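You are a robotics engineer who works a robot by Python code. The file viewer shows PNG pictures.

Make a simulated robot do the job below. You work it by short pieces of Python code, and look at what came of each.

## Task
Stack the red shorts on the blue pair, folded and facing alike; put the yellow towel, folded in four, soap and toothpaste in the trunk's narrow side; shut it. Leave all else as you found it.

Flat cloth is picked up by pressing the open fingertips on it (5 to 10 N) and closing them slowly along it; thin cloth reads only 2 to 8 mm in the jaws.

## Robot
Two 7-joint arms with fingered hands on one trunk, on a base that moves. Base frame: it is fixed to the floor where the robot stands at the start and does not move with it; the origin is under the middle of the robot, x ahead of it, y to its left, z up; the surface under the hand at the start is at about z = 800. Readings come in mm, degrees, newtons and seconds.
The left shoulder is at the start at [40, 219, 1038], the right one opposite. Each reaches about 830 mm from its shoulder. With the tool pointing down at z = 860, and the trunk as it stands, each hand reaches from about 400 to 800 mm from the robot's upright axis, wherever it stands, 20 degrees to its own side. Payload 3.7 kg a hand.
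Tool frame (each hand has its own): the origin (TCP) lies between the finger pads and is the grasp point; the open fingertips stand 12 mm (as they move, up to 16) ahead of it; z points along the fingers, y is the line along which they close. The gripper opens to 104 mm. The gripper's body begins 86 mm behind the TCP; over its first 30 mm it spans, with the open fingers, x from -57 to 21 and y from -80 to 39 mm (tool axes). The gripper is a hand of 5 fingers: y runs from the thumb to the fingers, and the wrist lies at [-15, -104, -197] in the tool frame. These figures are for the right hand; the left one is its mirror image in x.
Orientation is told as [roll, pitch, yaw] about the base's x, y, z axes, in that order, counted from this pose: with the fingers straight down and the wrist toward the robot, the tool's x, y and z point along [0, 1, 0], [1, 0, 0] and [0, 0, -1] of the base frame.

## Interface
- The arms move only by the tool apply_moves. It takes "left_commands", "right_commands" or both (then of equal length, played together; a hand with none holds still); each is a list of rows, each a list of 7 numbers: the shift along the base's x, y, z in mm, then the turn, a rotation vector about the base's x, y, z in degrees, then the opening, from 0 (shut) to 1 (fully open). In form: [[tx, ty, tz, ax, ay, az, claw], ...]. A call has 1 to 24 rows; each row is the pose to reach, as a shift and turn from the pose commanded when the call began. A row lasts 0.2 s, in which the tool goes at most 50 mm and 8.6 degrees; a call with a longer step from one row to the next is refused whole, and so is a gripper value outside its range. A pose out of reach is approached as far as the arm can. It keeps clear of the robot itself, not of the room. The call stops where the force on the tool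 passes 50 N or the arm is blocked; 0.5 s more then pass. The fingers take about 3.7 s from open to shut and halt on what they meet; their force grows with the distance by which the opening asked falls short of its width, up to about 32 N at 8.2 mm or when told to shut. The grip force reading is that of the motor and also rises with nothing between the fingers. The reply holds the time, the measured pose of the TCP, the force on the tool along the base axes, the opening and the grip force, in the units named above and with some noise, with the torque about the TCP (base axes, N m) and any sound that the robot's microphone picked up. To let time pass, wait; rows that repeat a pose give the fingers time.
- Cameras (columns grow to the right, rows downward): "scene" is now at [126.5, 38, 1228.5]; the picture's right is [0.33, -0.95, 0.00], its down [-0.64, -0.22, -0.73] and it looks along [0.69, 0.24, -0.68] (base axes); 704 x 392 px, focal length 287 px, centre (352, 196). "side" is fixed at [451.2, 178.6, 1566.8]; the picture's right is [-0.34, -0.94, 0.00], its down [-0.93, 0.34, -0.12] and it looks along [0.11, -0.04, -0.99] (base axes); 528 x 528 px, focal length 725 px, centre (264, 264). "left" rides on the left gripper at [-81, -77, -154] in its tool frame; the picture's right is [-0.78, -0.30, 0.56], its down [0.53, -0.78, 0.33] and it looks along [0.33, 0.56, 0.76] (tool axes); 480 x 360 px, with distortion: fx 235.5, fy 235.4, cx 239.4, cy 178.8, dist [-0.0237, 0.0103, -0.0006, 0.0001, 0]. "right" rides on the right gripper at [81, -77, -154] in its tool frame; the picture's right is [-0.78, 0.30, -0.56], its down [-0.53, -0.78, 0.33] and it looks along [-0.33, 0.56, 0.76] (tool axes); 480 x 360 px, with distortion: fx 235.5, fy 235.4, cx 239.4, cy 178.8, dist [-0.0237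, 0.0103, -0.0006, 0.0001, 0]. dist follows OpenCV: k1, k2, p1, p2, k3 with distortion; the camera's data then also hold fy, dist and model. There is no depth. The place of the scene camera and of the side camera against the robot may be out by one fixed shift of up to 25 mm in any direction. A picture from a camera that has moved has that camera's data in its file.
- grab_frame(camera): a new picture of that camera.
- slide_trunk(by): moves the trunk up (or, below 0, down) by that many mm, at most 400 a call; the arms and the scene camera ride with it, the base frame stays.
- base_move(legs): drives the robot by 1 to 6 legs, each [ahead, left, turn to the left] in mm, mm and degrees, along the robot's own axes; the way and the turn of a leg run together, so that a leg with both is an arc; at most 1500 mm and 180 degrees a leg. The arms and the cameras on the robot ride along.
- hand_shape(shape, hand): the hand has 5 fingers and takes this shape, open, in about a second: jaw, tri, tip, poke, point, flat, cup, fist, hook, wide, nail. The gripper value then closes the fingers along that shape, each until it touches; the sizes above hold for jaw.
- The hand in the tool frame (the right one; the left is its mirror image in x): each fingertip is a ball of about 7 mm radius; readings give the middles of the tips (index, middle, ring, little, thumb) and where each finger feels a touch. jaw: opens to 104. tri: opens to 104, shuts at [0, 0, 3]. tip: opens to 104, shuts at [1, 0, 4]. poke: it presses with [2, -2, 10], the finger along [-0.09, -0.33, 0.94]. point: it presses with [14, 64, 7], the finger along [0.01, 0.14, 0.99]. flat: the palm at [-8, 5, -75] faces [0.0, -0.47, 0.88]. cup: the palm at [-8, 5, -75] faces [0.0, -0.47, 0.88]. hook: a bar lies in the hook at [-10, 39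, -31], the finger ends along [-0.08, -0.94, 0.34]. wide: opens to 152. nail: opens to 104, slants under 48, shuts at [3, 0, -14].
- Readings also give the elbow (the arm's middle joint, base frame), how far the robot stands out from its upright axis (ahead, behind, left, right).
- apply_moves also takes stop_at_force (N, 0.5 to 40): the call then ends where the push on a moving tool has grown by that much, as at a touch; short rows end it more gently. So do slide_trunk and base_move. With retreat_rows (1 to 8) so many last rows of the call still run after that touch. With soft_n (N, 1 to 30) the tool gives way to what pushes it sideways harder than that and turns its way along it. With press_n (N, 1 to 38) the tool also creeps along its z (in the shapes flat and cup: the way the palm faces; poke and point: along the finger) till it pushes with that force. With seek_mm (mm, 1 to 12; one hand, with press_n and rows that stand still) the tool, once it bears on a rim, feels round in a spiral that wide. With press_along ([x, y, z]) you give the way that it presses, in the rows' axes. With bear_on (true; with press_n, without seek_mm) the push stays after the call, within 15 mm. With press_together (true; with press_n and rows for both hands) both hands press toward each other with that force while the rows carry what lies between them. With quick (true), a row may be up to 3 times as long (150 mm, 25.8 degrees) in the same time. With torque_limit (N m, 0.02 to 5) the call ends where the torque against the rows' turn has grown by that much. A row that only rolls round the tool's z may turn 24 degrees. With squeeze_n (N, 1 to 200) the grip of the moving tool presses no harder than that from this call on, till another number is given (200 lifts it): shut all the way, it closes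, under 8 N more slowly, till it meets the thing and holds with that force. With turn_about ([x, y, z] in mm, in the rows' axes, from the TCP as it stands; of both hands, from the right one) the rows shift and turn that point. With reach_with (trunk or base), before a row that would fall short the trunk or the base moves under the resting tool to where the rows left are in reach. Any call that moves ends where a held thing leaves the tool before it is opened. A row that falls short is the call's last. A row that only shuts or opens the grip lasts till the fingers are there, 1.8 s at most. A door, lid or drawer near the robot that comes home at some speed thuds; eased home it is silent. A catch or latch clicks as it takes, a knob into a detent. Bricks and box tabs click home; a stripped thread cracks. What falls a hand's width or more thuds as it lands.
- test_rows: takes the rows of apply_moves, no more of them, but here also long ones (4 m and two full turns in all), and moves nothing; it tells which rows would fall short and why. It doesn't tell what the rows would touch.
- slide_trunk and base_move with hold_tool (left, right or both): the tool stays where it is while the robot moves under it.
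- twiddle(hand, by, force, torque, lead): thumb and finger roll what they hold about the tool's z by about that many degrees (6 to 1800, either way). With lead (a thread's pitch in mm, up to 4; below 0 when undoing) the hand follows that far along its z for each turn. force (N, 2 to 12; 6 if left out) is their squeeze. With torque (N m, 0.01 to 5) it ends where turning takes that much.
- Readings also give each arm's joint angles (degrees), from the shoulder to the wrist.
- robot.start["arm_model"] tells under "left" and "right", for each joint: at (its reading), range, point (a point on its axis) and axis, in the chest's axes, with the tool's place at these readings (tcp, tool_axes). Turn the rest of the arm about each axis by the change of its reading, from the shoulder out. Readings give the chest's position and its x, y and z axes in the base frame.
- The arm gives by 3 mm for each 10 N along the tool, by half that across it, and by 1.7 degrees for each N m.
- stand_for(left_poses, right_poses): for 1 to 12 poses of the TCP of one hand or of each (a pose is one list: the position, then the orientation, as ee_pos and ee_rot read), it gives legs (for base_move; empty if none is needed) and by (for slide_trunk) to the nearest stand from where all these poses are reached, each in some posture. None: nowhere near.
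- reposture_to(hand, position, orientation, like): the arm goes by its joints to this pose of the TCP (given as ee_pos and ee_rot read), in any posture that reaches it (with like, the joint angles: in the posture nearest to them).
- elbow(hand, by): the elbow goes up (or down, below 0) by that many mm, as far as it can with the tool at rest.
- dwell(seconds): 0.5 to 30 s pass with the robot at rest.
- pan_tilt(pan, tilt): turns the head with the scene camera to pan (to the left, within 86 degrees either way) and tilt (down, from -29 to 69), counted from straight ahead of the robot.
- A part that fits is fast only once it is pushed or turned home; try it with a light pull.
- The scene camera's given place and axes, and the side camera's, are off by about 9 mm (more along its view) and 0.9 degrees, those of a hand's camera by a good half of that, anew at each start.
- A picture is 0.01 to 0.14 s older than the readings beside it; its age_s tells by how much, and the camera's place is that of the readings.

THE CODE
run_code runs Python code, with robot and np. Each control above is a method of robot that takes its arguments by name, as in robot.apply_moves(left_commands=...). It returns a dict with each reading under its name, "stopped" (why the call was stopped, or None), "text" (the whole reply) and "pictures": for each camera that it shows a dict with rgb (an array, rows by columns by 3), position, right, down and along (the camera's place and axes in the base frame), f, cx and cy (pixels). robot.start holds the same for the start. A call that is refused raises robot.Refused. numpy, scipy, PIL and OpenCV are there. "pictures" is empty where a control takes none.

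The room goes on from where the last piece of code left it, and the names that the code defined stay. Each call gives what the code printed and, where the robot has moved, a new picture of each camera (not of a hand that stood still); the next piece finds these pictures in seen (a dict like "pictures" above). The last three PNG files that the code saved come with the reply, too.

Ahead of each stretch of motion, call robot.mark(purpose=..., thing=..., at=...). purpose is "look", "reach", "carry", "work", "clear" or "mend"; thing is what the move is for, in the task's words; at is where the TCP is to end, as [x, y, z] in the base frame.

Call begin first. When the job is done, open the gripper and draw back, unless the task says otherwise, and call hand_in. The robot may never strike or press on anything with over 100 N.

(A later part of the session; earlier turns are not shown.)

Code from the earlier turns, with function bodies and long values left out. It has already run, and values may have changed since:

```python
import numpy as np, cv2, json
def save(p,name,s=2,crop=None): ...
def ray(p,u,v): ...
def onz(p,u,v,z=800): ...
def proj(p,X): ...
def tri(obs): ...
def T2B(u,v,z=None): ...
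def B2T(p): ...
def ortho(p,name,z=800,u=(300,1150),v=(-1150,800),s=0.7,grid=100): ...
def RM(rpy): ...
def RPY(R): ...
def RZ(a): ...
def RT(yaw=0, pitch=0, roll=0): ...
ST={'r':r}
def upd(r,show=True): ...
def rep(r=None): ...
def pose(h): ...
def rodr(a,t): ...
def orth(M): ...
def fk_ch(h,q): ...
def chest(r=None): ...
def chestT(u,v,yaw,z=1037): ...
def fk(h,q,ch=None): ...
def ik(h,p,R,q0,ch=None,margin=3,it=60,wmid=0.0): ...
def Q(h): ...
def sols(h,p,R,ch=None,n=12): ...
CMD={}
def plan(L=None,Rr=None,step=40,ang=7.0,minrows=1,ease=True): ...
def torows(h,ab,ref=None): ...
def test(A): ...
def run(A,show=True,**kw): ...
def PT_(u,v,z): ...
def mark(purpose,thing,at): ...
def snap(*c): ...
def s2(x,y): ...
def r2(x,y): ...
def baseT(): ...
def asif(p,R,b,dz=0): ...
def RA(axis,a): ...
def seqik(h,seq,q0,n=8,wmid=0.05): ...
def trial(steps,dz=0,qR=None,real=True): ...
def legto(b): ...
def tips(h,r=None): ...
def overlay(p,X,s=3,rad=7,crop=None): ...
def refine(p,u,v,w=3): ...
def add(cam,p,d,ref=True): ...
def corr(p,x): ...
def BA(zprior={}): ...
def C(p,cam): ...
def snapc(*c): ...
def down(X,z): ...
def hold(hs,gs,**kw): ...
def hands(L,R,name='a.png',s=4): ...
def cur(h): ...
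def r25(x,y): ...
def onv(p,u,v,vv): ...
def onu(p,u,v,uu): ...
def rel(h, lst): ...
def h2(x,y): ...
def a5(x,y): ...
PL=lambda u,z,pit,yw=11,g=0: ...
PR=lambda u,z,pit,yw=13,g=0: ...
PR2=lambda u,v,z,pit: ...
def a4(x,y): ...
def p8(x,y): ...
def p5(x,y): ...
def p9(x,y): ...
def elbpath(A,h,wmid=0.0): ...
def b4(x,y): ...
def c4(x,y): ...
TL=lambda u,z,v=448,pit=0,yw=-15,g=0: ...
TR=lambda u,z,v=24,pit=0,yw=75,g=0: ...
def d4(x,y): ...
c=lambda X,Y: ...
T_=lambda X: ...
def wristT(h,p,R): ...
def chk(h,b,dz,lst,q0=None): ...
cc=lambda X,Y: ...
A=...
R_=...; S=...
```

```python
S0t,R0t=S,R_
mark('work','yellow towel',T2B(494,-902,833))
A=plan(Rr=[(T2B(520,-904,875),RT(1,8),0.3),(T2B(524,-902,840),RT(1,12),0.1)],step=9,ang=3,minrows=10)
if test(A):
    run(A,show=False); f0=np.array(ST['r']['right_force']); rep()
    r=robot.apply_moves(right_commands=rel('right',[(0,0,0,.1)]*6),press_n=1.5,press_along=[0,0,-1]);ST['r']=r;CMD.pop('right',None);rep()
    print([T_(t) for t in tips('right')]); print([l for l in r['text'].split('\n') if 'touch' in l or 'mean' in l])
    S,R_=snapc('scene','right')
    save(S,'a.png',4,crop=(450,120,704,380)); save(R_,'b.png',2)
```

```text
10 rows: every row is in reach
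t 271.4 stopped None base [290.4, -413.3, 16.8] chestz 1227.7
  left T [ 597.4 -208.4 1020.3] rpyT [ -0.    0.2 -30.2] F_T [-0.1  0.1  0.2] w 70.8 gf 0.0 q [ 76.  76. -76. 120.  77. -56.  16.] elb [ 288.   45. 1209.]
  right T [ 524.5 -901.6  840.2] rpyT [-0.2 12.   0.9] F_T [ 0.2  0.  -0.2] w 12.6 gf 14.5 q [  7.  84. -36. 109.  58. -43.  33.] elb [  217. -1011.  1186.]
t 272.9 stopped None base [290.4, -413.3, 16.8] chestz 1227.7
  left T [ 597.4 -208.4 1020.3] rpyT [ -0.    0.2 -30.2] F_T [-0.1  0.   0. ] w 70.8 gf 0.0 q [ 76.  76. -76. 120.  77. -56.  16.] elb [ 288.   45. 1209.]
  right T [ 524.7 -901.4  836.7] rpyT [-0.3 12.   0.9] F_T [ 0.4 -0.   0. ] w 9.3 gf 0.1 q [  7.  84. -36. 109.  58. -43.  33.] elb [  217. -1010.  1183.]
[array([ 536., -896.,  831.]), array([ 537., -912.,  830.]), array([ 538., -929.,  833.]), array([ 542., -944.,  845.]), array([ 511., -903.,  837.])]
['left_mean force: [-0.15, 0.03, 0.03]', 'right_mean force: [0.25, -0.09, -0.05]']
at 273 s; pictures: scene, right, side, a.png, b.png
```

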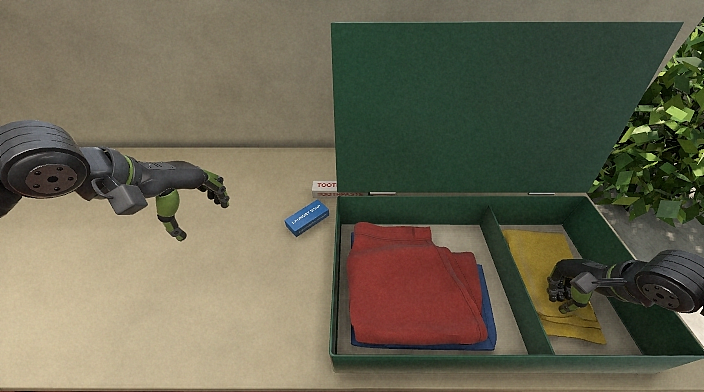

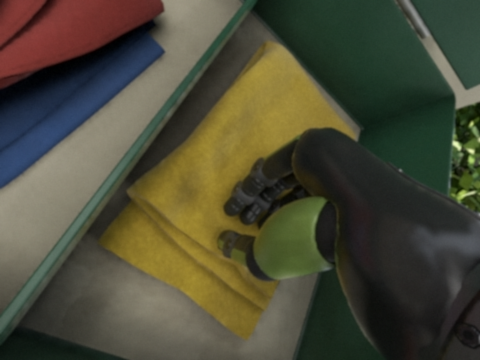

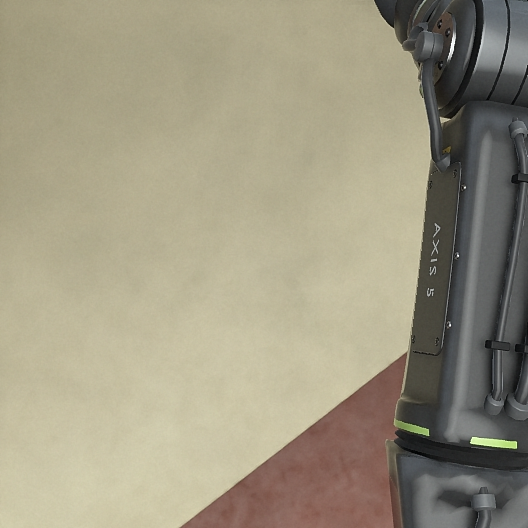

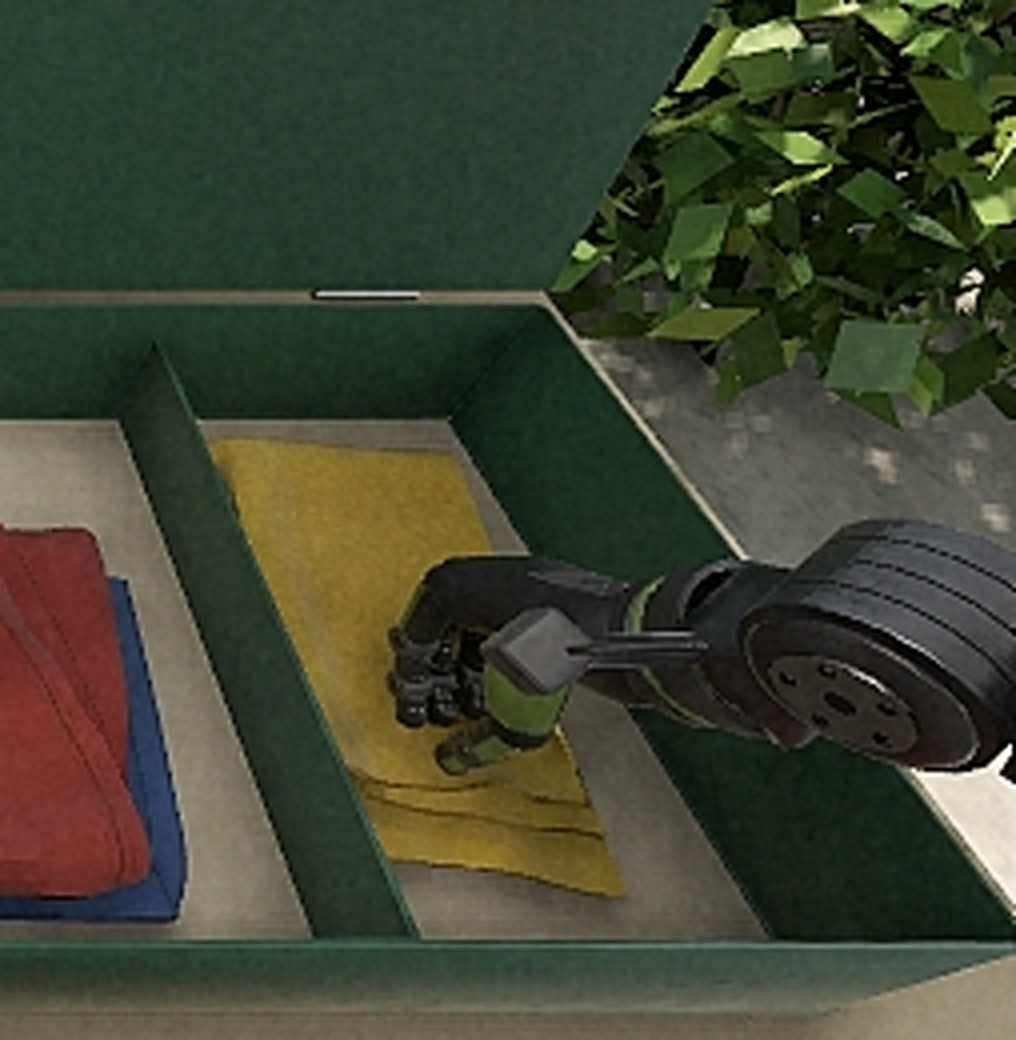

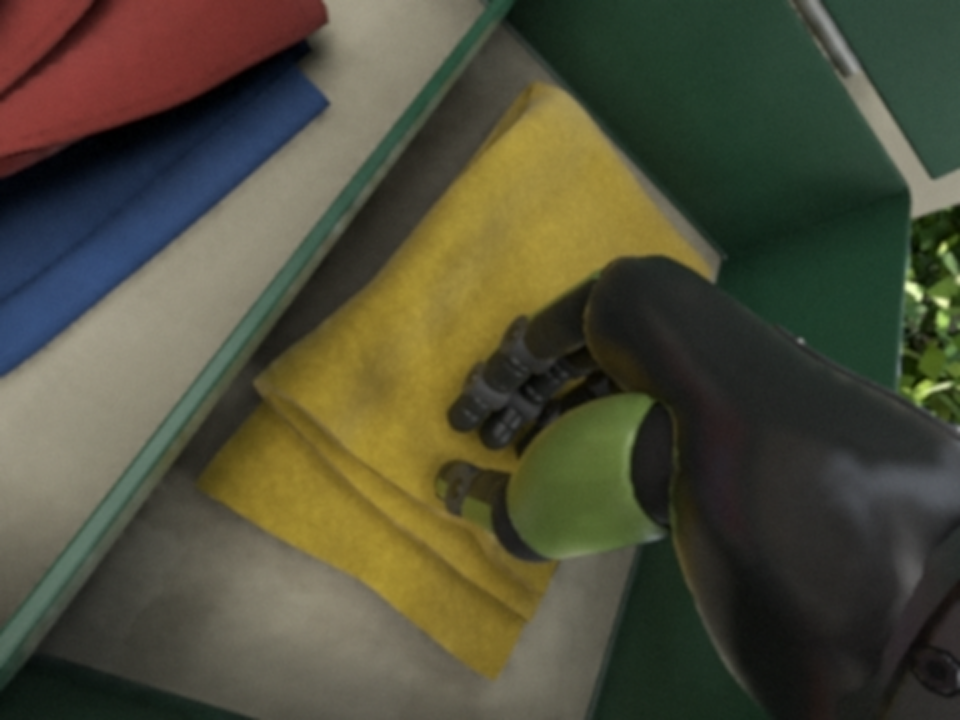

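```python
r=robot.apply_moves(right_commands=rel('right',[(0,0,-1.2*k,.1) for k in range(1,12)]),stop_at_force=1.0);ST['r']=r;rep()
r=robot.apply_moves(right_commands=rel('right',[(-2*k,-0.3*k,0,.1) for k in range(0,8)]),press_n=1.5,press_along=[0,0,-1]);ST['r']=r;CMD.pop('right',None);rep()
print([T_(t) for t in tips('right')])
S,R_=snapc('scene','right')
save(S,'a.png',4,crop=(450,120,704,380)); ortho(R_,'b.png',z=815,u=(400,780),v=(-1060,-790),s=2.5,grid=50)
```

```text
t 274.2 stopped stopped in row 4 (right hand): the force on the tool changed by as much as was asked; the commanded pose now lies on the row's line, as far along as the tool got base [290.4, -413.3, 16.8] chestz 1227.7
  left T [ 597.6 -208.3 1020.2] rpyT [ -0.    0.2 -30.2] F_T [-0.2  0.1  0.1] w 70.8 gf 0.1 q [ 76.  76. -76. 120.  77. -56.  16.] elb [ 288.   45. 1209.]
  right T [ 524.5 -901.6  835.2] rpyT [-0.3 12.   0.8] F_T [ 0.2 -0.4  1.4] w 9.0 gf 0.1 q [  7.  83. -36. 109.  58. -43.  33.] elb [  217. -1010.  1181.]
t 276.3 stopped None base [290.4, -413.3, 16.8] chestz 1227.7
  left T [ 597.5 -208.4 1020.3] rpyT [ -0.    0.2 -30.2] F_T [-0.3  0.2  0. ] w 70.8 gf 0.1 q [ 76.  76. -76. 120.  77. -56.  16.] elb [ 288.   45. 1209.]
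  right T [ 510.8 -903.1  835.2] rpyT [-0.3 12.   0.9] F_T [0.8 0.1 1.3] w 10.5 gf 0.0 q [  4.  87. -38. 111.  56. -39.  36.] elb [  213. -1012.  1199.]
[array([ 522., -897.,  830.]), array([ 523., -914.,  830.]), array([ 524., -931.,  832.]), array([ 528., -946.,  844.]), array([ 497., -905.,  835.])]
at 276 s; pictures: scene, right, side, a.png, b.png
```

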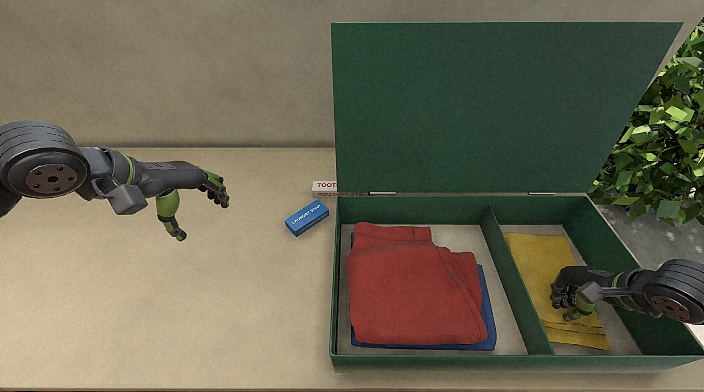

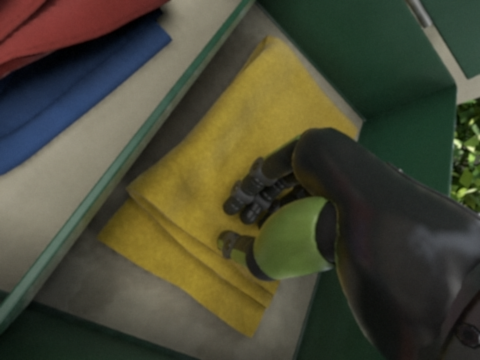

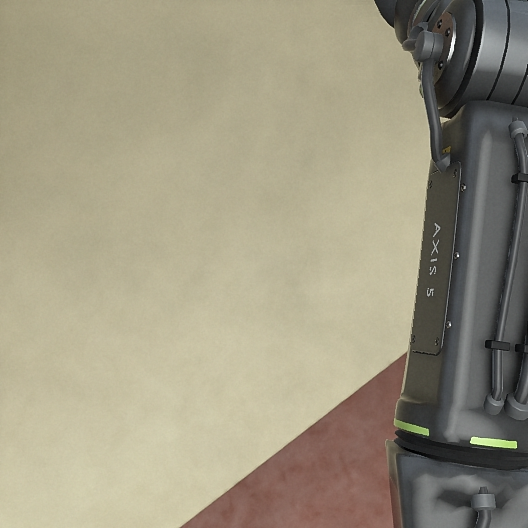

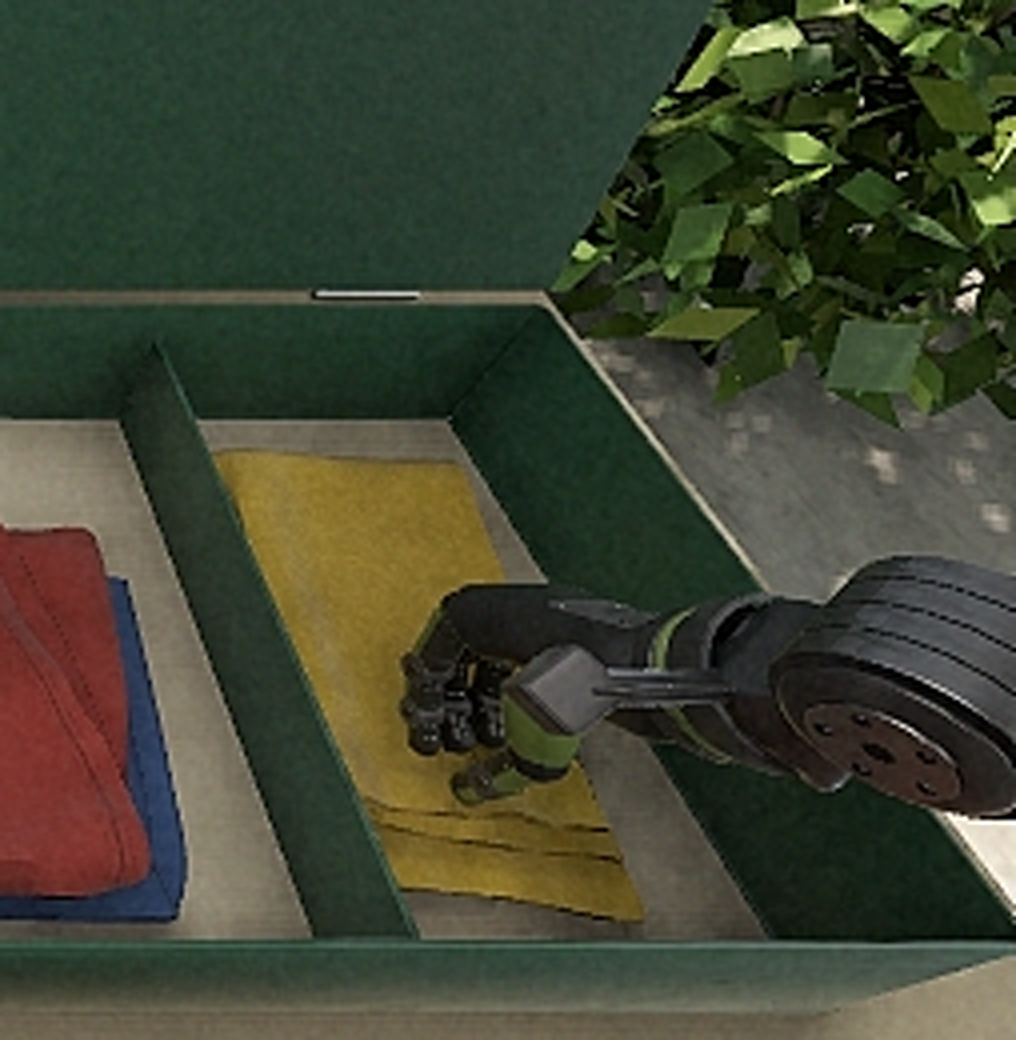

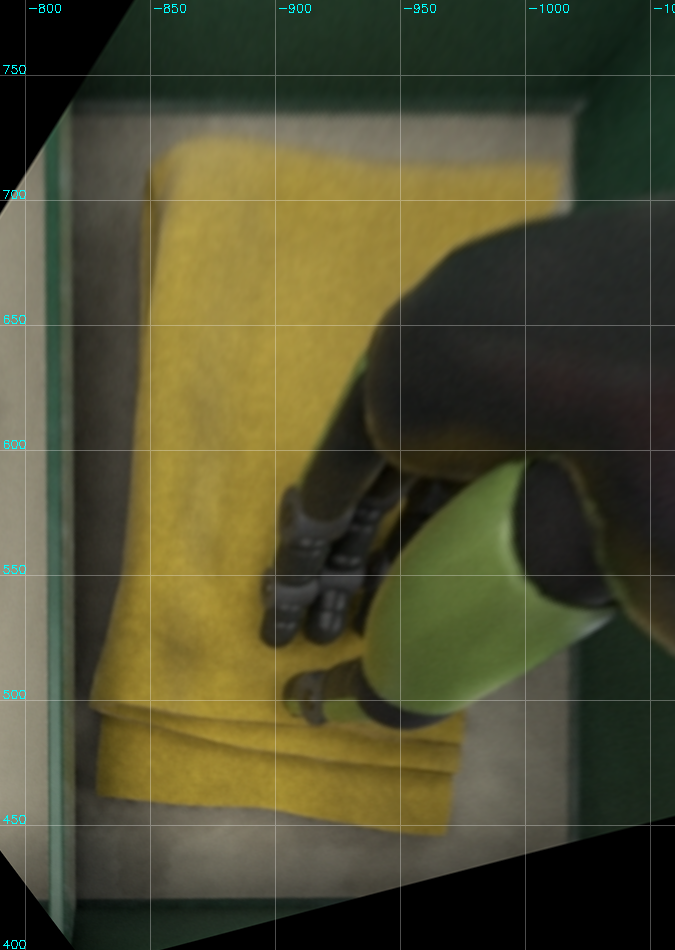

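```python
Rs=RT(43,0,-15)
Rr=[(T2B(515,-900,900),RT(2,8),0.15),(T2B(550,-820,985),RT(10,0,-3),0.35),(T2B(660,-520,995),RT(35,0,-11),0.65),(T2B(752,-358,960),Rs,0.75)]
Lw=[(T2B(602,-206,1020),RT(-28),0.7),(T2B(625,-198,1020),RT(-23,-2,-5),0.7),(T2B(690,-178,1015),RT(-8,-7,-18),0.65),(T2B(730,-170,1010),RT(0,-10,-25),0.62)]
A=plan(L=Lw,Rr=Rr,step=42,ang=7)
E,q=elbpath(A,'right');print(E[::2],q);E2,q2=elbpath(A,'left');print(E2[[0,-1]],q2)
test(A)
b=baseT()
chk('right',b,-60,[((752,-358,900),Rs),((772,-355,818),Rs),((740,-370,970),Rs),((680,-922,980),RT(0,0,-15)),((680,-922,842),RT(0,0,-15))],q)
Rp=RT(0,-10,-25)
q3=chk('left',b,-60,[((800,-280,920),Rp),((875,-388,822),Rp),((860,-300,870),Rp),((660,-300,980),RT(-20,-10,-25))],q2)
for b2 in [(180,-740,0),(190,-780,0)]:
    print(b2)
    chk('left',b2,-60,[((600,-760,990),RT(-60,-10,-25)),((586,-905,960),RT(-90,-10,-25)),((586,-905,843),RT(-90,-10,-25)),((586,-905,843),RT(-70,-10,-25))],q3)
```

```text
[[  212. -1016.  1217.   447.  -919.  1069.     0.]
 [  205. -1011.  1283.   438.  -905.  1141.     0.]
 [  212. -1016.  1238.   447.  -849.  1183.     0.]
 [  279.  -975.  1095.   475.  -777.  1187.     0.]
 [  351.  -917.  1058.   503.  -703.  1190.     0.]
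 [  406.  -854.  1049.   531.  -630.  1191.     0.]
 [  446.  -790.  1056.   563.  -557.  1191.     0.]
 [  469.  -724.  1070.   599.  -485.  1181.     0.]
 [  479.  -655.  1092.   640.  -419.  1160.     0.]] [ 64.  -8. -60.  60.  28. -70.  10.]
[[ 289.   43. 1210.  515. -144. 1218.    0.]
 [ 323.   28. 1185.  597.  -73. 1162.    0.]] [ 68.  68. -74.  93.  84. -33.  30.]
18 rows: every row is in reach
   r (752, -358, 900) [ 73.  -5. -77.  60.  42. -63.  20.] 0 0 elb [ 498. -653. 1082.] wr [ 651. -402. 1094.]
   r (772, -355, 818) [ 68. -11. -79.  43.  41. -50.  15.] 0 0 elb [ 481. -620. 1054.] wr [ 671. -399. 1012.]
   r (740, -370, 970) [ 82.  -1. -78.  69.  50. -70.  23.] 0 0 elb [ 509. -675. 1127.] wr [ 639. -414. 1164.]
   r (680, -922, 980) [ 78.  73. -74. 100.  58. -68.  26.] 0 0 elb [ 305. -996. 1150.] wr [ 576. -885. 1174.]
   r (680, -922, 842) [ 57.  69. -72.  94.  44. -52.  35.] 0 0 elb [ 308. -988. 1101.] wr [ 576. -885. 1036.]
   l (800, -280, 920) [ 64.  46. -67.  82.  63. -39.  42.] 0 0 elb [ 408.  -45. 1073.] wr [ 667. -183. 1072.]
   l (875, -388, 822) [ 61.  16. -64.  43.  62. -29.  29.] 0 0 elb [ 472. -191. 1028.] wr [ 742. -291.  974.]
   l (860, -300, 870) [ 60.  29. -57.  57.  66. -37.  23.] 0 0 elb [ 447. -118. 1036.] wr [ 727. -203. 1022.]
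   l (660, -300, 980) [ 52.  60. -49. 109.  80. -50.  26.] 0 0 elb [ 337.    8. 1075.] wr [ 568. -164. 1132.]
(180, -740, 0)
   l (600, -760, 990) [ 61.  32. -57. 104.  91. -62.   6.] 0 0 elb [ 466. -365. 1045.] wr [ 618. -597. 1142.]
   l (586, -905, 960) [ 68.  -0. -64.  66. 103. -73. -28.] 0 0 elb [ 515. -538. 1058.] wr [ 683. -773. 1112.]
   l (586, -905, 843) [ 58.  -3. -67.  56. 100. -69. -42.] 0 0 elb [ 490. -552. 1008.] wr [ 683. -773.  995.]
   l (586, -905, 843) [ 53.   7. -68.  77.  85. -53. -13.] 0 0 elb [ 475. -500.  983.] wr [ 632. -748.  995.]
(190, -780, 0)
   l (600, -760, 990) [ 59.  39. -54. 108.  95. -64.   2.] 0 0 elb [ 453. -374. 1045.] wr [ 618. -597. 1142.]
   l (586, -905, 960) [ 66.   7. -63.  76. 103. -74. -25.] 0 0 elb [ 520. -538. 1047.] wr [ 683. -773. 1112.]
   l (586, -905, 843) [ 56.   5. -66.  67.  99. -70. -39.] 0 0 elb [ 494. -549.  996.] wr [ 683. -773.  995.]
   l (586, -905, 843) [ 50.  14. -66.  85.  84. -55. -13.] 0 0 elb [ 472. -503.  974.] wr [ 632. -748.  995.]
at 276 s; pictures: scene, side
```

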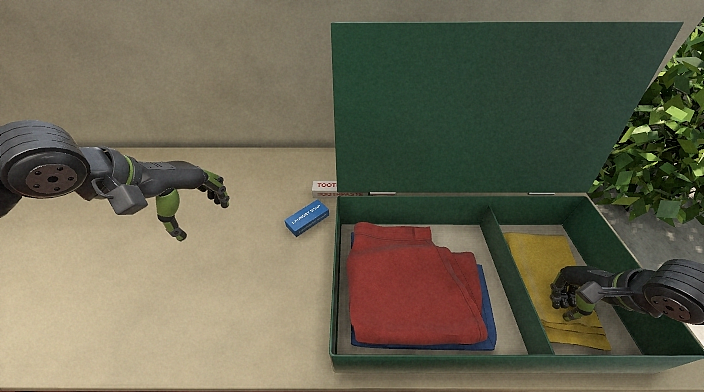

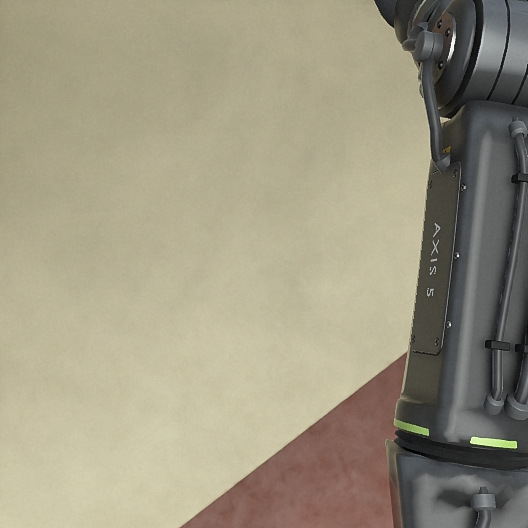

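```python
mark('reach','soap',T2B(772,-355,818))
run(A)
S,L_,R_=snapc('scene','left','right')
save(S,'a.png',3,crop=(180,80,480,300)); save(R_,'b.png',2); save(L_,'c.png',2)
```

```text
t 281.2 stopped None base [290.4, -413.3, 16.8] chestz 1227.4
  left T [ 729.7 -168.6 1009.1] rpyT [-24.9 -10.   -0.3] F_T [ 0.8  0.4 -0.2] w 65.1 gf 0.1 q [ 67.  69. -72.  94.  82. -34.  30.] elb [ 321.   30. 1182.]
  right T [ 752.1 -358.2  958.9] rpyT [-14.8   0.1  43.1] F_T [-0.1  0.   0.4] w 79.5 gf 0.1 q [ 68.  -5. -68.  62.  36. -68.  15.] elb [ 490. -649. 1119.]
at 281 s; pictures: scene, right, left, side, a.png, b.png, c.png
```

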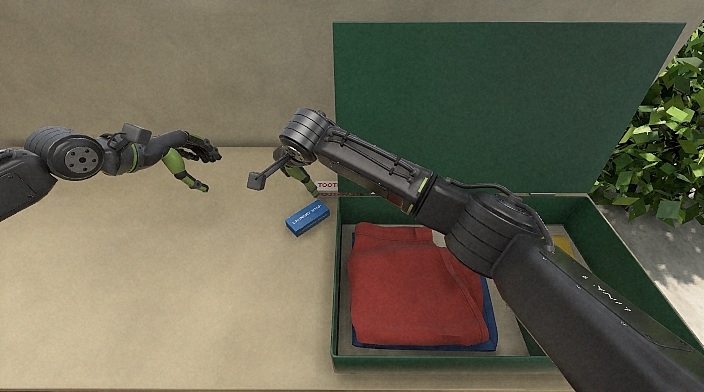

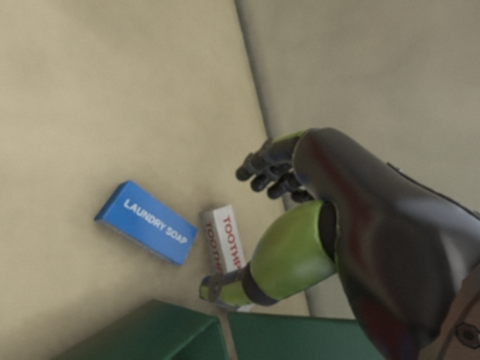

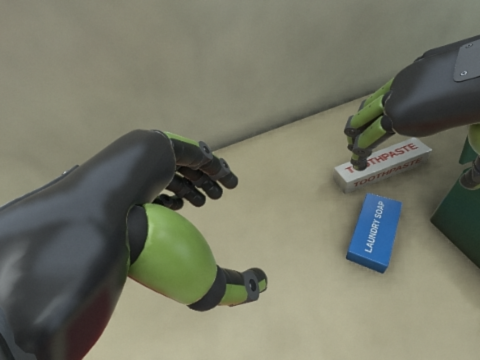

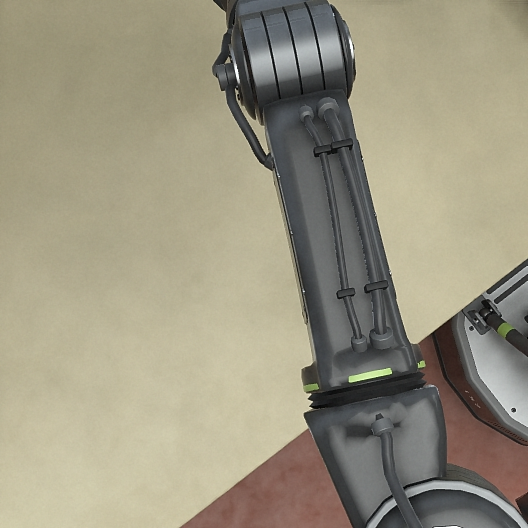

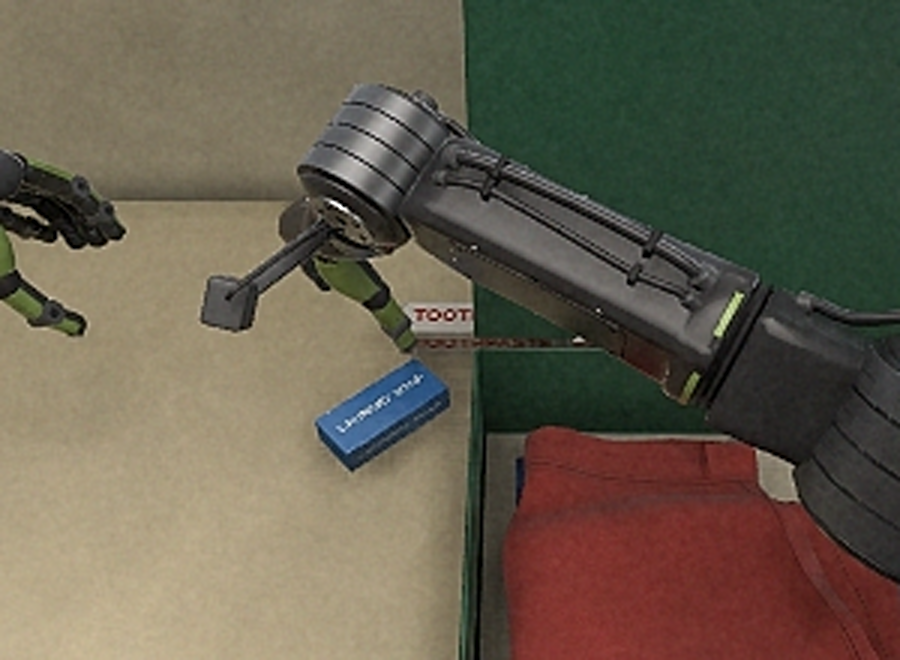

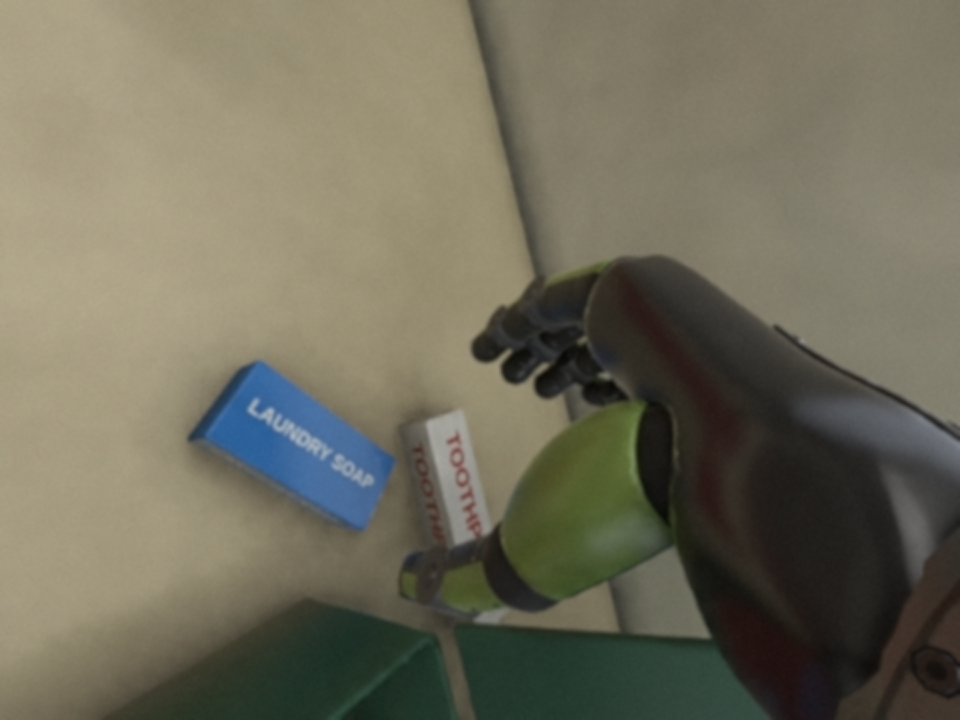

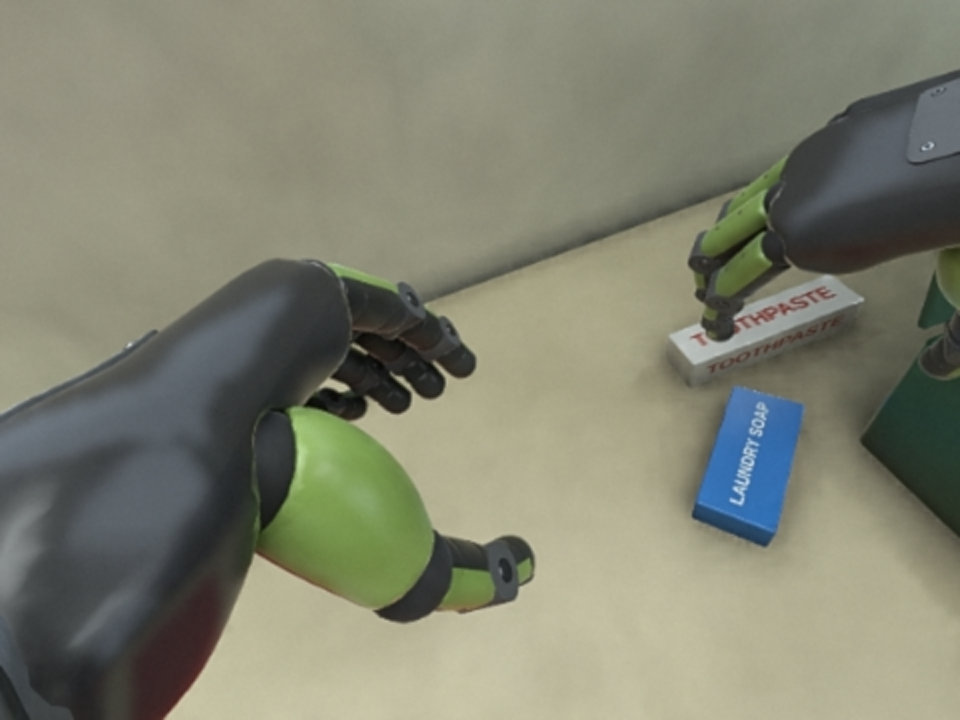

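```python
c3=lambda X,Y:(180+X/3-0.5,80+Y/3-0.5)
pts={'far-left(A)':((416,359),(395,460),(734,387)),'far-right(B)':((449,384),(362,530),(804,405)),'near-right(C)':((346,448),(202,437),(775,534)),'near-left(D)':((315,420),(260,362),(696,503))}
so=[]
for k,(s,r_,l_) in pts.items():
    X,e=tri([(S,*c3(*s)),(R_,*h2(*r_)),(L_,*h2(*l_))]);print(k,T_(X),e,'| R',T_(onz(R_,*h2(*r_),826)),'L',T_(onz(L_,*h2(*l_),826)),'S',T_(onz(S,*c3(*s),826)));so.append(B2T(onz(R_,*h2(*r_),826)))
so=np.array(so);d=(so[0]+so[1]-so[2]-so[3])/2;print(so.mean(0),np.linalg.norm(d),np.degrees(np.arctan2(d[1],d[0])),np.linalg.norm((so[0]+so[3]-so[1]-so[2])/2))
print('soap bottom R',T_(onz(R_,*h2(189,440),801)),'L',T_(onz(L_,*h2(767,546),801)),T_(onz(L_,*h2(693,516),801)))
print('paste top L',[T_(onz(L_,*h2(*p),832)) for p in [(669,335),(695,368),(864,299),(832,277)]],'bottom',T_(onz(L_,*h2(690,386),801)))
print('paste top R',[T_(onz(R_,*h2(*p),832)) for p in [(460,410),(427,419)]],'bottom',T_(onz(R_,*h2(402,427),801)))
for a,b_ in [((460,410),(669,335)),((427,419),(695,368))]:
    X,e=tri([(R_,*h2(*a)),(L_,*h2(*b_))]);print(T_(X),e)
print('trunk corner bottom R',T_(onz(R_,*h2(308,599),801)),'L',T_(onz(L_,*h2(862,440),801)),'top R',T_(onz(R_,*h2(435,635),909)),'lid corner R',T_(onz(R_,*h2(455,626),918)))
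```

```text
far-left(A) [ 826. -379.  819.] [0.8, 1.5, 0.3] | R [ 819. -377.  826.] L [ 822. -375.  826.] S [ 822. -381.  826.]
far-right(B) [ 788. -412.  824.] [1.9, 3.2, 0.8] | R [ 783. -409.  826.] L [ 786. -409.  826.] S [ 792. -414.  826.]
near-right(C) [ 712. -330.  828.] [2.5, 3.5, 2.9] | R [ 710. -330.  826.] L [ 711. -328.  826.] S [ 720. -332.  826.]
near-left(D) [ 750. -298.  821.] [1.3, 1.4, 1.5] | R [ 746. -299.  826.] L [ 747. -295.  826.] S [ 750. -301.  826.]
[ 764.4 -353.6  826. ] 106.6704644240867 -47.181689056705565 48.27619055663501
soap bottom R [ 712. -331.  801.] L [ 712. -329.  801.] [ 748. -296.  801.]
paste top L [array([ 891., -358.,  832.]), array([ 848., -357.,  832.]), array([ 853., -519.,  832.]), array([ 888., -519.,  832.])] bottom [ 852. -359.  801.]
paste top R [array([ 884., -359.,  832.]), array([ 849., -357.,  832.])] bottom [ 851. -361.  801.]
[ 894. -361.  824.] [1.3, 1.1]
[ 848. -357.  832.] [0.4, 0.3]
trunk corner bottom R [ 752. -439.  801.] L [ 755. -441.  801.] top R [ 754. -440.  909.] lid corner R [ 759. -437.  918.]
at 281 s; pictures: none, as the robot has not moved
```

```python
mark('reach','soap',T2B(764,-352,818))
r=robot.slide_trunk(by=-45);ST['r']=r;CMD.clear()
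A=plan(Rr=[(T2B(762,-352,860),Rs,0.72),(T2B(764,-352,818),Rs,0.68)],step=22)
E,q=elbpath(A,'right');print(E[[0,-1]],q)
if test(A):
    run(A,stop_at_force=8)
    print([T_(t) for t in tips('right')])
    S,L_,R_=snapc('scene','left','right')
    save(R_,'b.png',2); save(L_,'c.png',2)
```

```text
[[ 489. -643. 1072.  653. -401. 1101.    0.]
 [ 471. -617. 1046.  663. -396. 1012.    0.]] [ 62. -11. -72.  45.  32. -52.  13.]
6 rows: every row is in reach
t 286.7 stopped None base [290.4, -413.3, 16.8] chestz 1182.6
  left T [ 729.7 -168.2  964.7] rpyT [-24.9 -10.   -0.3] F_T [ 0.9  0.5 -0.5] w 65.1 gf 0.1 q [ 69.  69. -74.  94.  83. -34.  30.] elb [ 321.   31. 1140.]
  right T [ 763.5 -352.2  816.5] rpyT [-14.8   0.2  43.1] F_T [0.4 0.1 0. ] w 70.5 gf 0.1 q [ 68.  -9. -85.  46.  42. -49.  19.] elb [ 483. -626. 1067.]
[array([ 792., -320.,  811.]), array([ 803., -332.,  815.]), array([ 813., -343.,  824.]), array([ 821., -349.,  840.]), array([ 731., -383.,  814.])]
at 287 s; pictures: scene, right, left, side, b.png, c.png
```

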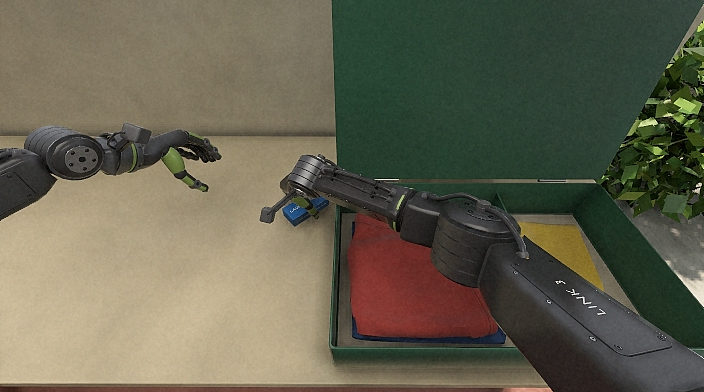

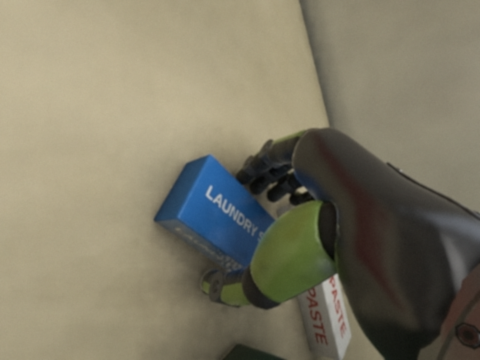

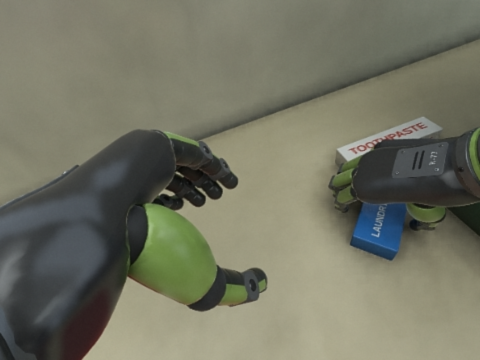

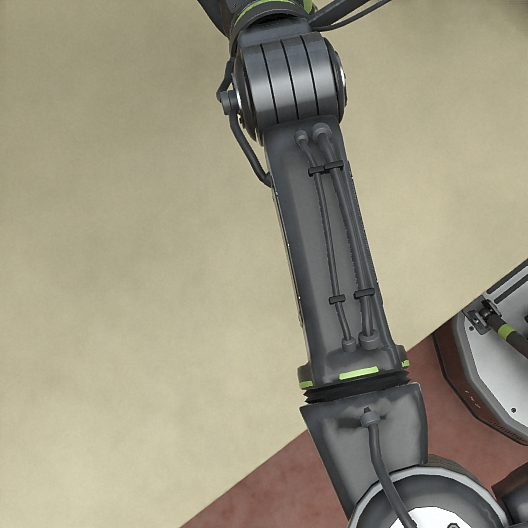

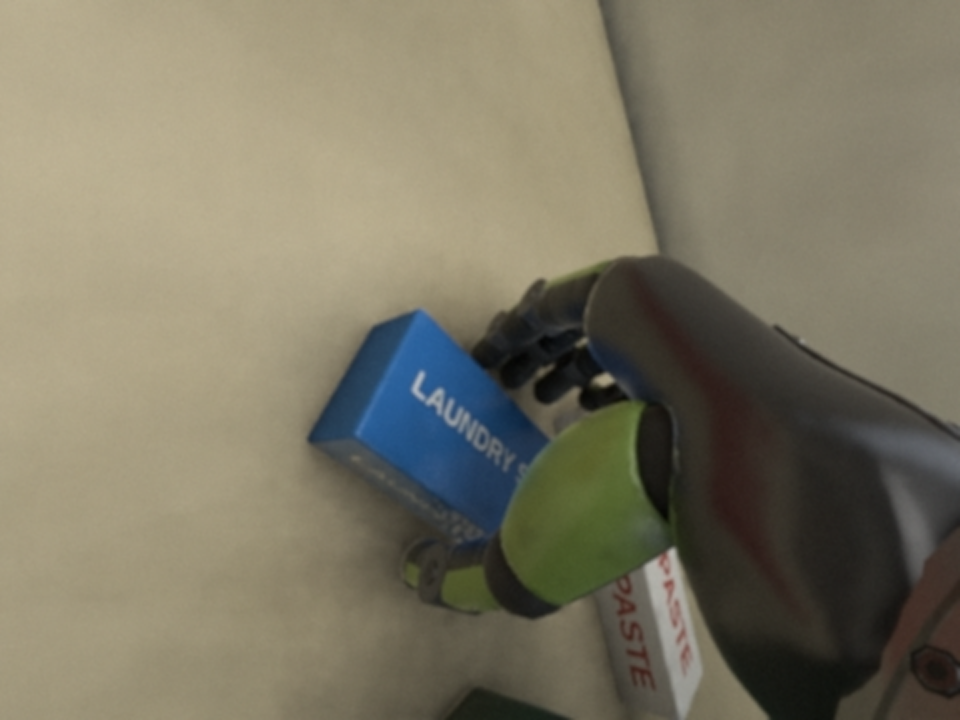

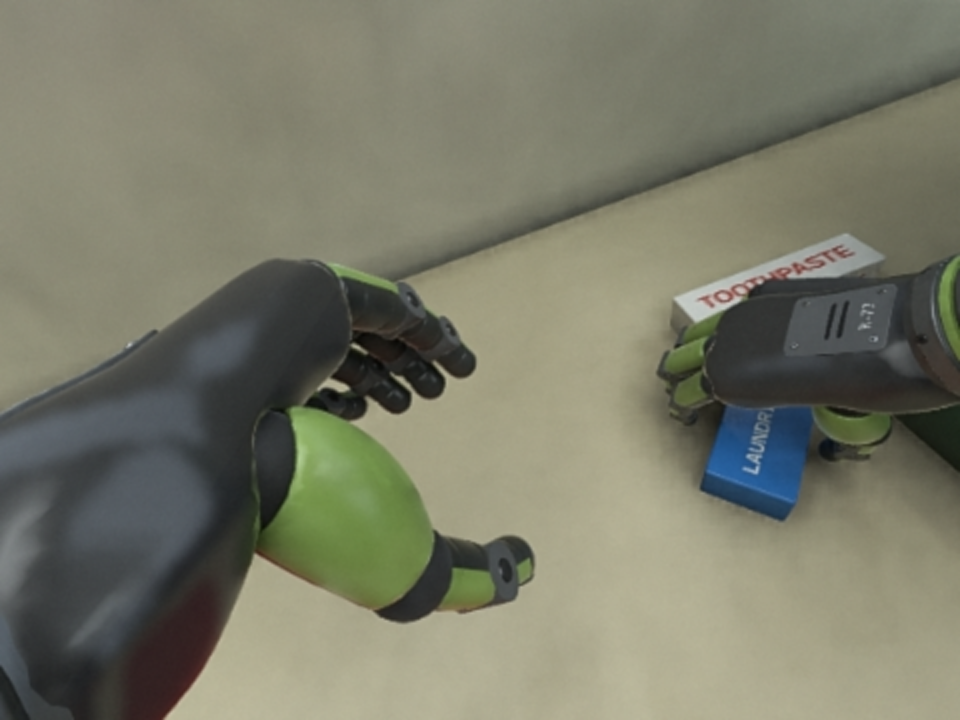

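```python
mark('reach','soap',T2B(764,-352,817))
r=hold(['right'],[0.3],squeeze_n=16);rep();print([l for l in r['text'].split('\n') if 'right' in l and 'touch' in l])
if 40<r['right_grip_width']<52:
    mark('carry','soap',T2B(680,-925,843))
    A=plan(Rr=[(T2B(762,-352,850),Rs,0.3),(T2B(748,-355,900),Rs,0.3)],step=22)
    run(A)
S,L_,R_=snapc('scene','left','right')
save(R_,'b.png',2); save(L_,'c.png',2)
```

```text
t 288.0 stopped None base [290.4, -413.3, 16.8] chestz 1182.6
  left T [ 729.8 -168.1  964.7] rpyT [-24.9 -10.   -0.3] F_T [ 1.   0.6 -0.2] w 65.1 gf 0.0 q [ 69.  69. -74.  94.  83. -34.  30.] elb [ 321.   31. 1140.]
  right T [ 764.3 -351.8  817.2] rpyT [-14.8   0.1  43.2] F_T [1.2 0.4 0.9] w 43.5 gf 16.5 q [ 68.  -9. -84.  46.  42. -49.  19.] elb [ 483. -626. 1067.]
  >> right_touch: [[6.2, 26.1, 3.9], [-10.4, 23.9, 3.1], [-28.2, 24.9, -0.2], -, [1.2, -23.6, 2.4]]
['right_touch: [[6.2, 26.1, 3.9], [-10.4, 23.9, 3.1], [-28.2, 24.9, -0.2], -, [1.2, -23.6, 2.4]]']
t 289.5 stopped None base [290.4, -413.3, 16.8] chestz 1183.8
  left T [ 729.9 -168.3  964.6] rpyT [-24.9 -10.   -0.3] F_T [ 0.9  0.5 -0.4] w 65.1 gf 0.1 q [ 68.  69. -74.  94.  83. -34.  30.] elb [ 321.   31. 1140.]
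  right T [ 748.1 -355.3  899.5] rpyT [-15.2  -0.1  42.6] F_T [ 0.5 -0.  -1.5] w 42.9 gf 15.9 q [ 76.  -3. -86.  62.  46. -59.  26.] elb [ 502. -659. 1112.]
  >> right_touch: [[5.7, 25.0, 3.9], [-10.6, 25.1, 3.8], [-27.4, 23.6, -0.3], -, [1.0, -24.9, 3.4]]
at 289 s; pictures: scene, right, side, b.png, c.png
```

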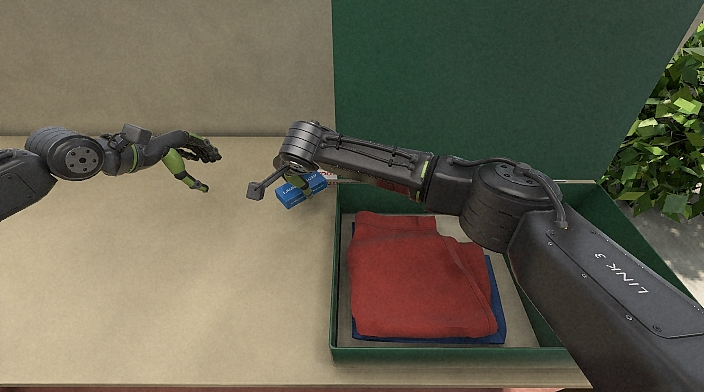

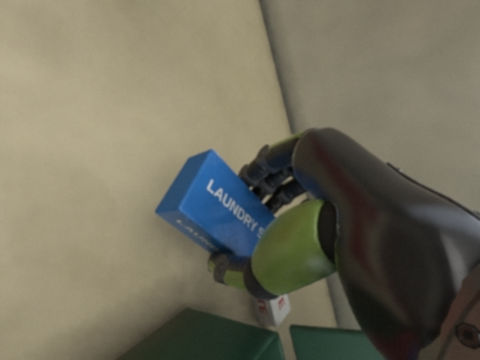

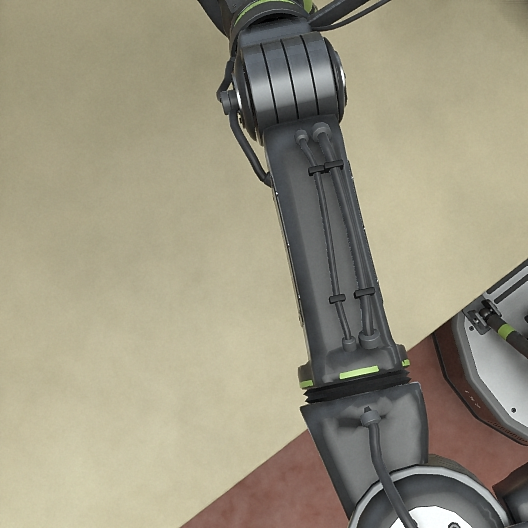

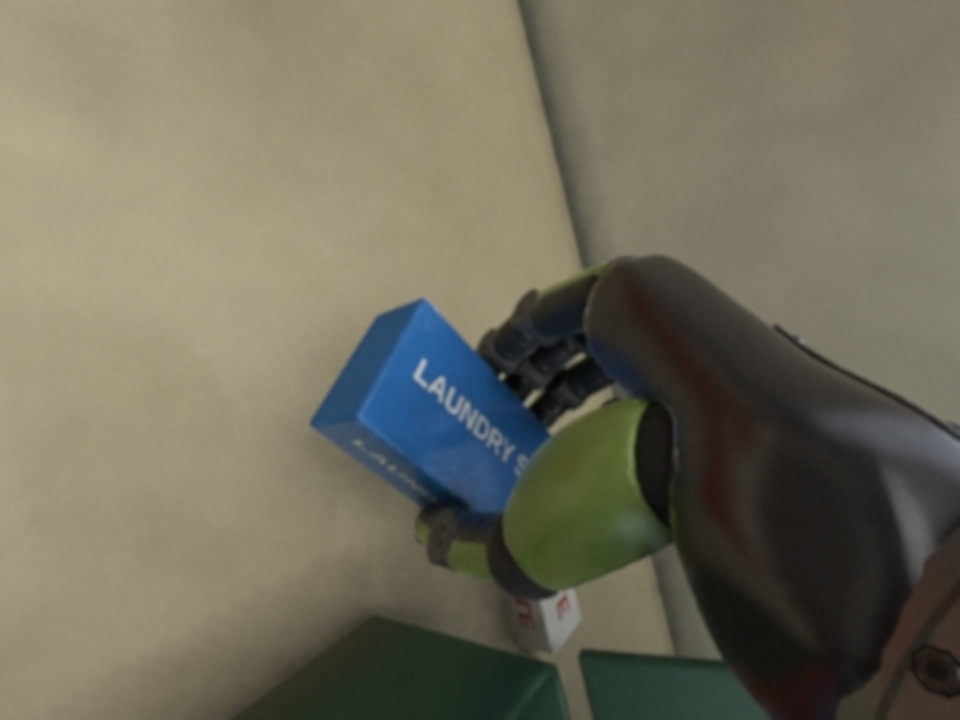

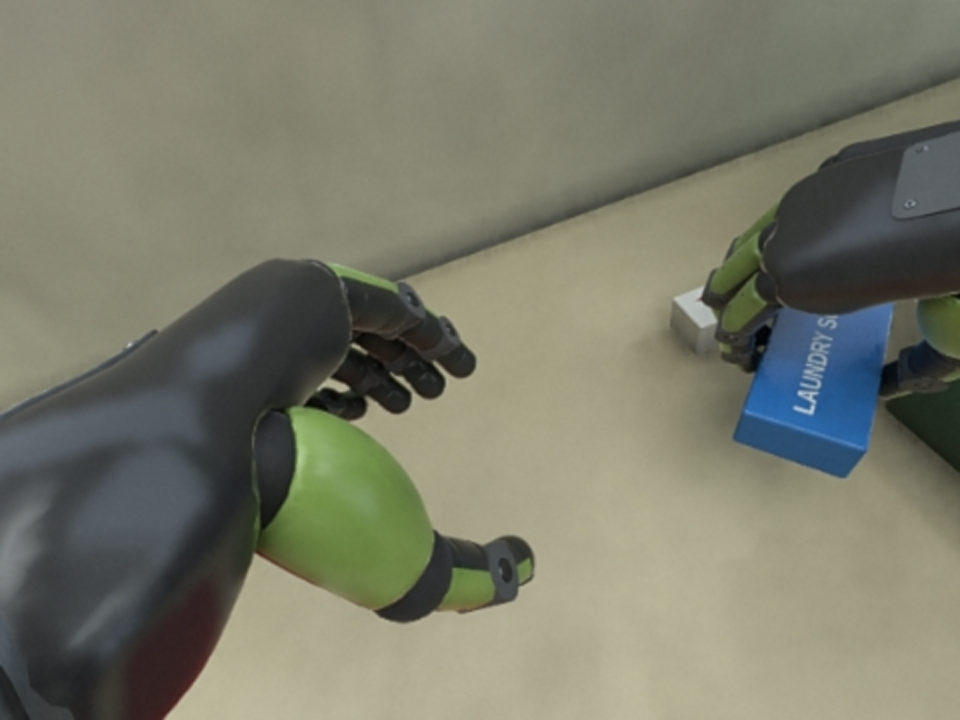

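```python
Rp=RT(0,-9,-28);Rs0=RT(0,0,-15)
Rr=[(T2B(715,-385,965),RT(40,0,-15),0.3),(T2B(665,-600,980),RT(22,0,-15),0.3),(T2B(672,-860,970),RT(3,0,-15),0.3),(T2B(679,-926,920),Rs0,0.3),(T2B(680,-927,858),Rs0,0.3)]
Lw=[(T2B(735,-172,963),RT(0,-10,-25),0.62),(T2B(775,-210,950),RT(0,-10,-26),0.62),(T2B(835,-300,915),RT(0,-9,-27),0.62),(T2B(858,-342,895),Rp,0.62),(T2B(866,-362,880),Rp,0.62)]
A=plan(L=Lw,Rr=Rr,step=38,ang=6)
E,q=elbpath(A,'right');print(E[::3],q);E2,q2=elbpath(A,'left');print(E2[[0,-1]],q2)
if test(A):
    mark('carry','soap',T2B(680,-927,839))
    run(A)
    S,L_,R_=snapc('scene','left','right')
    save(R_,'b.png',2); save(L_,'c.png',2)
```

```text
[[ 506. -664. 1119.  638. -402. 1110.    0.]
 [ 509. -742. 1143.  595. -463. 1167.    0.]
 [ 480. -835. 1144.  567. -556. 1174.    0.]
 [ 423. -915. 1148.  549. -651. 1174.    0.]
 [ 359. -967. 1155.  554. -748. 1171.    0.]
 [ 313. -990. 1161.  568. -845. 1160.    0.]
 [ 308. -990. 1141.  576. -890. 1071.    0.]] [ 66.  71. -83.  94.  45. -49.  37.]
[[ 324.   31. 1139.  598.  -71. 1116.    0.]
 [ 473. -138. 1080.  737. -256. 1029.    0.]] [ 69.  25. -78.  54.  73. -28.  35.]
20 rows: every row is in reach
t 294.9 stopped None base [290.4, -413.3, 16.8] chestz 1181.9
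  left T [ 865.6 -361.8  880.1] rpyT [-27.9  -9.    0.2] F_T [ 0.5  0.7 -0.5] w 65.1 gf 0.2 q [ 68.  26. -77.  55.  72. -29.  36.] elb [ 470. -136. 1079.]
  right T [ 679.9 -927.3  859.2] rpyT [-15.   -0.1   0.2] F_T [ 0.   0.4 -1.8] w 42.3 gf 15.9 q [ 65.  71. -81.  95.  45. -50.  36.] elb [ 307. -989. 1133.]
  >> right_touch: [[5.6, 24.8, 4.3], [-10.5, 25.4, 3.5], [-26.9, 24.5, 0.6], -, [1.3, -24.4, 2.9]]
at 295 s; pictures: scene, right, left, side, b.png, c.png
```

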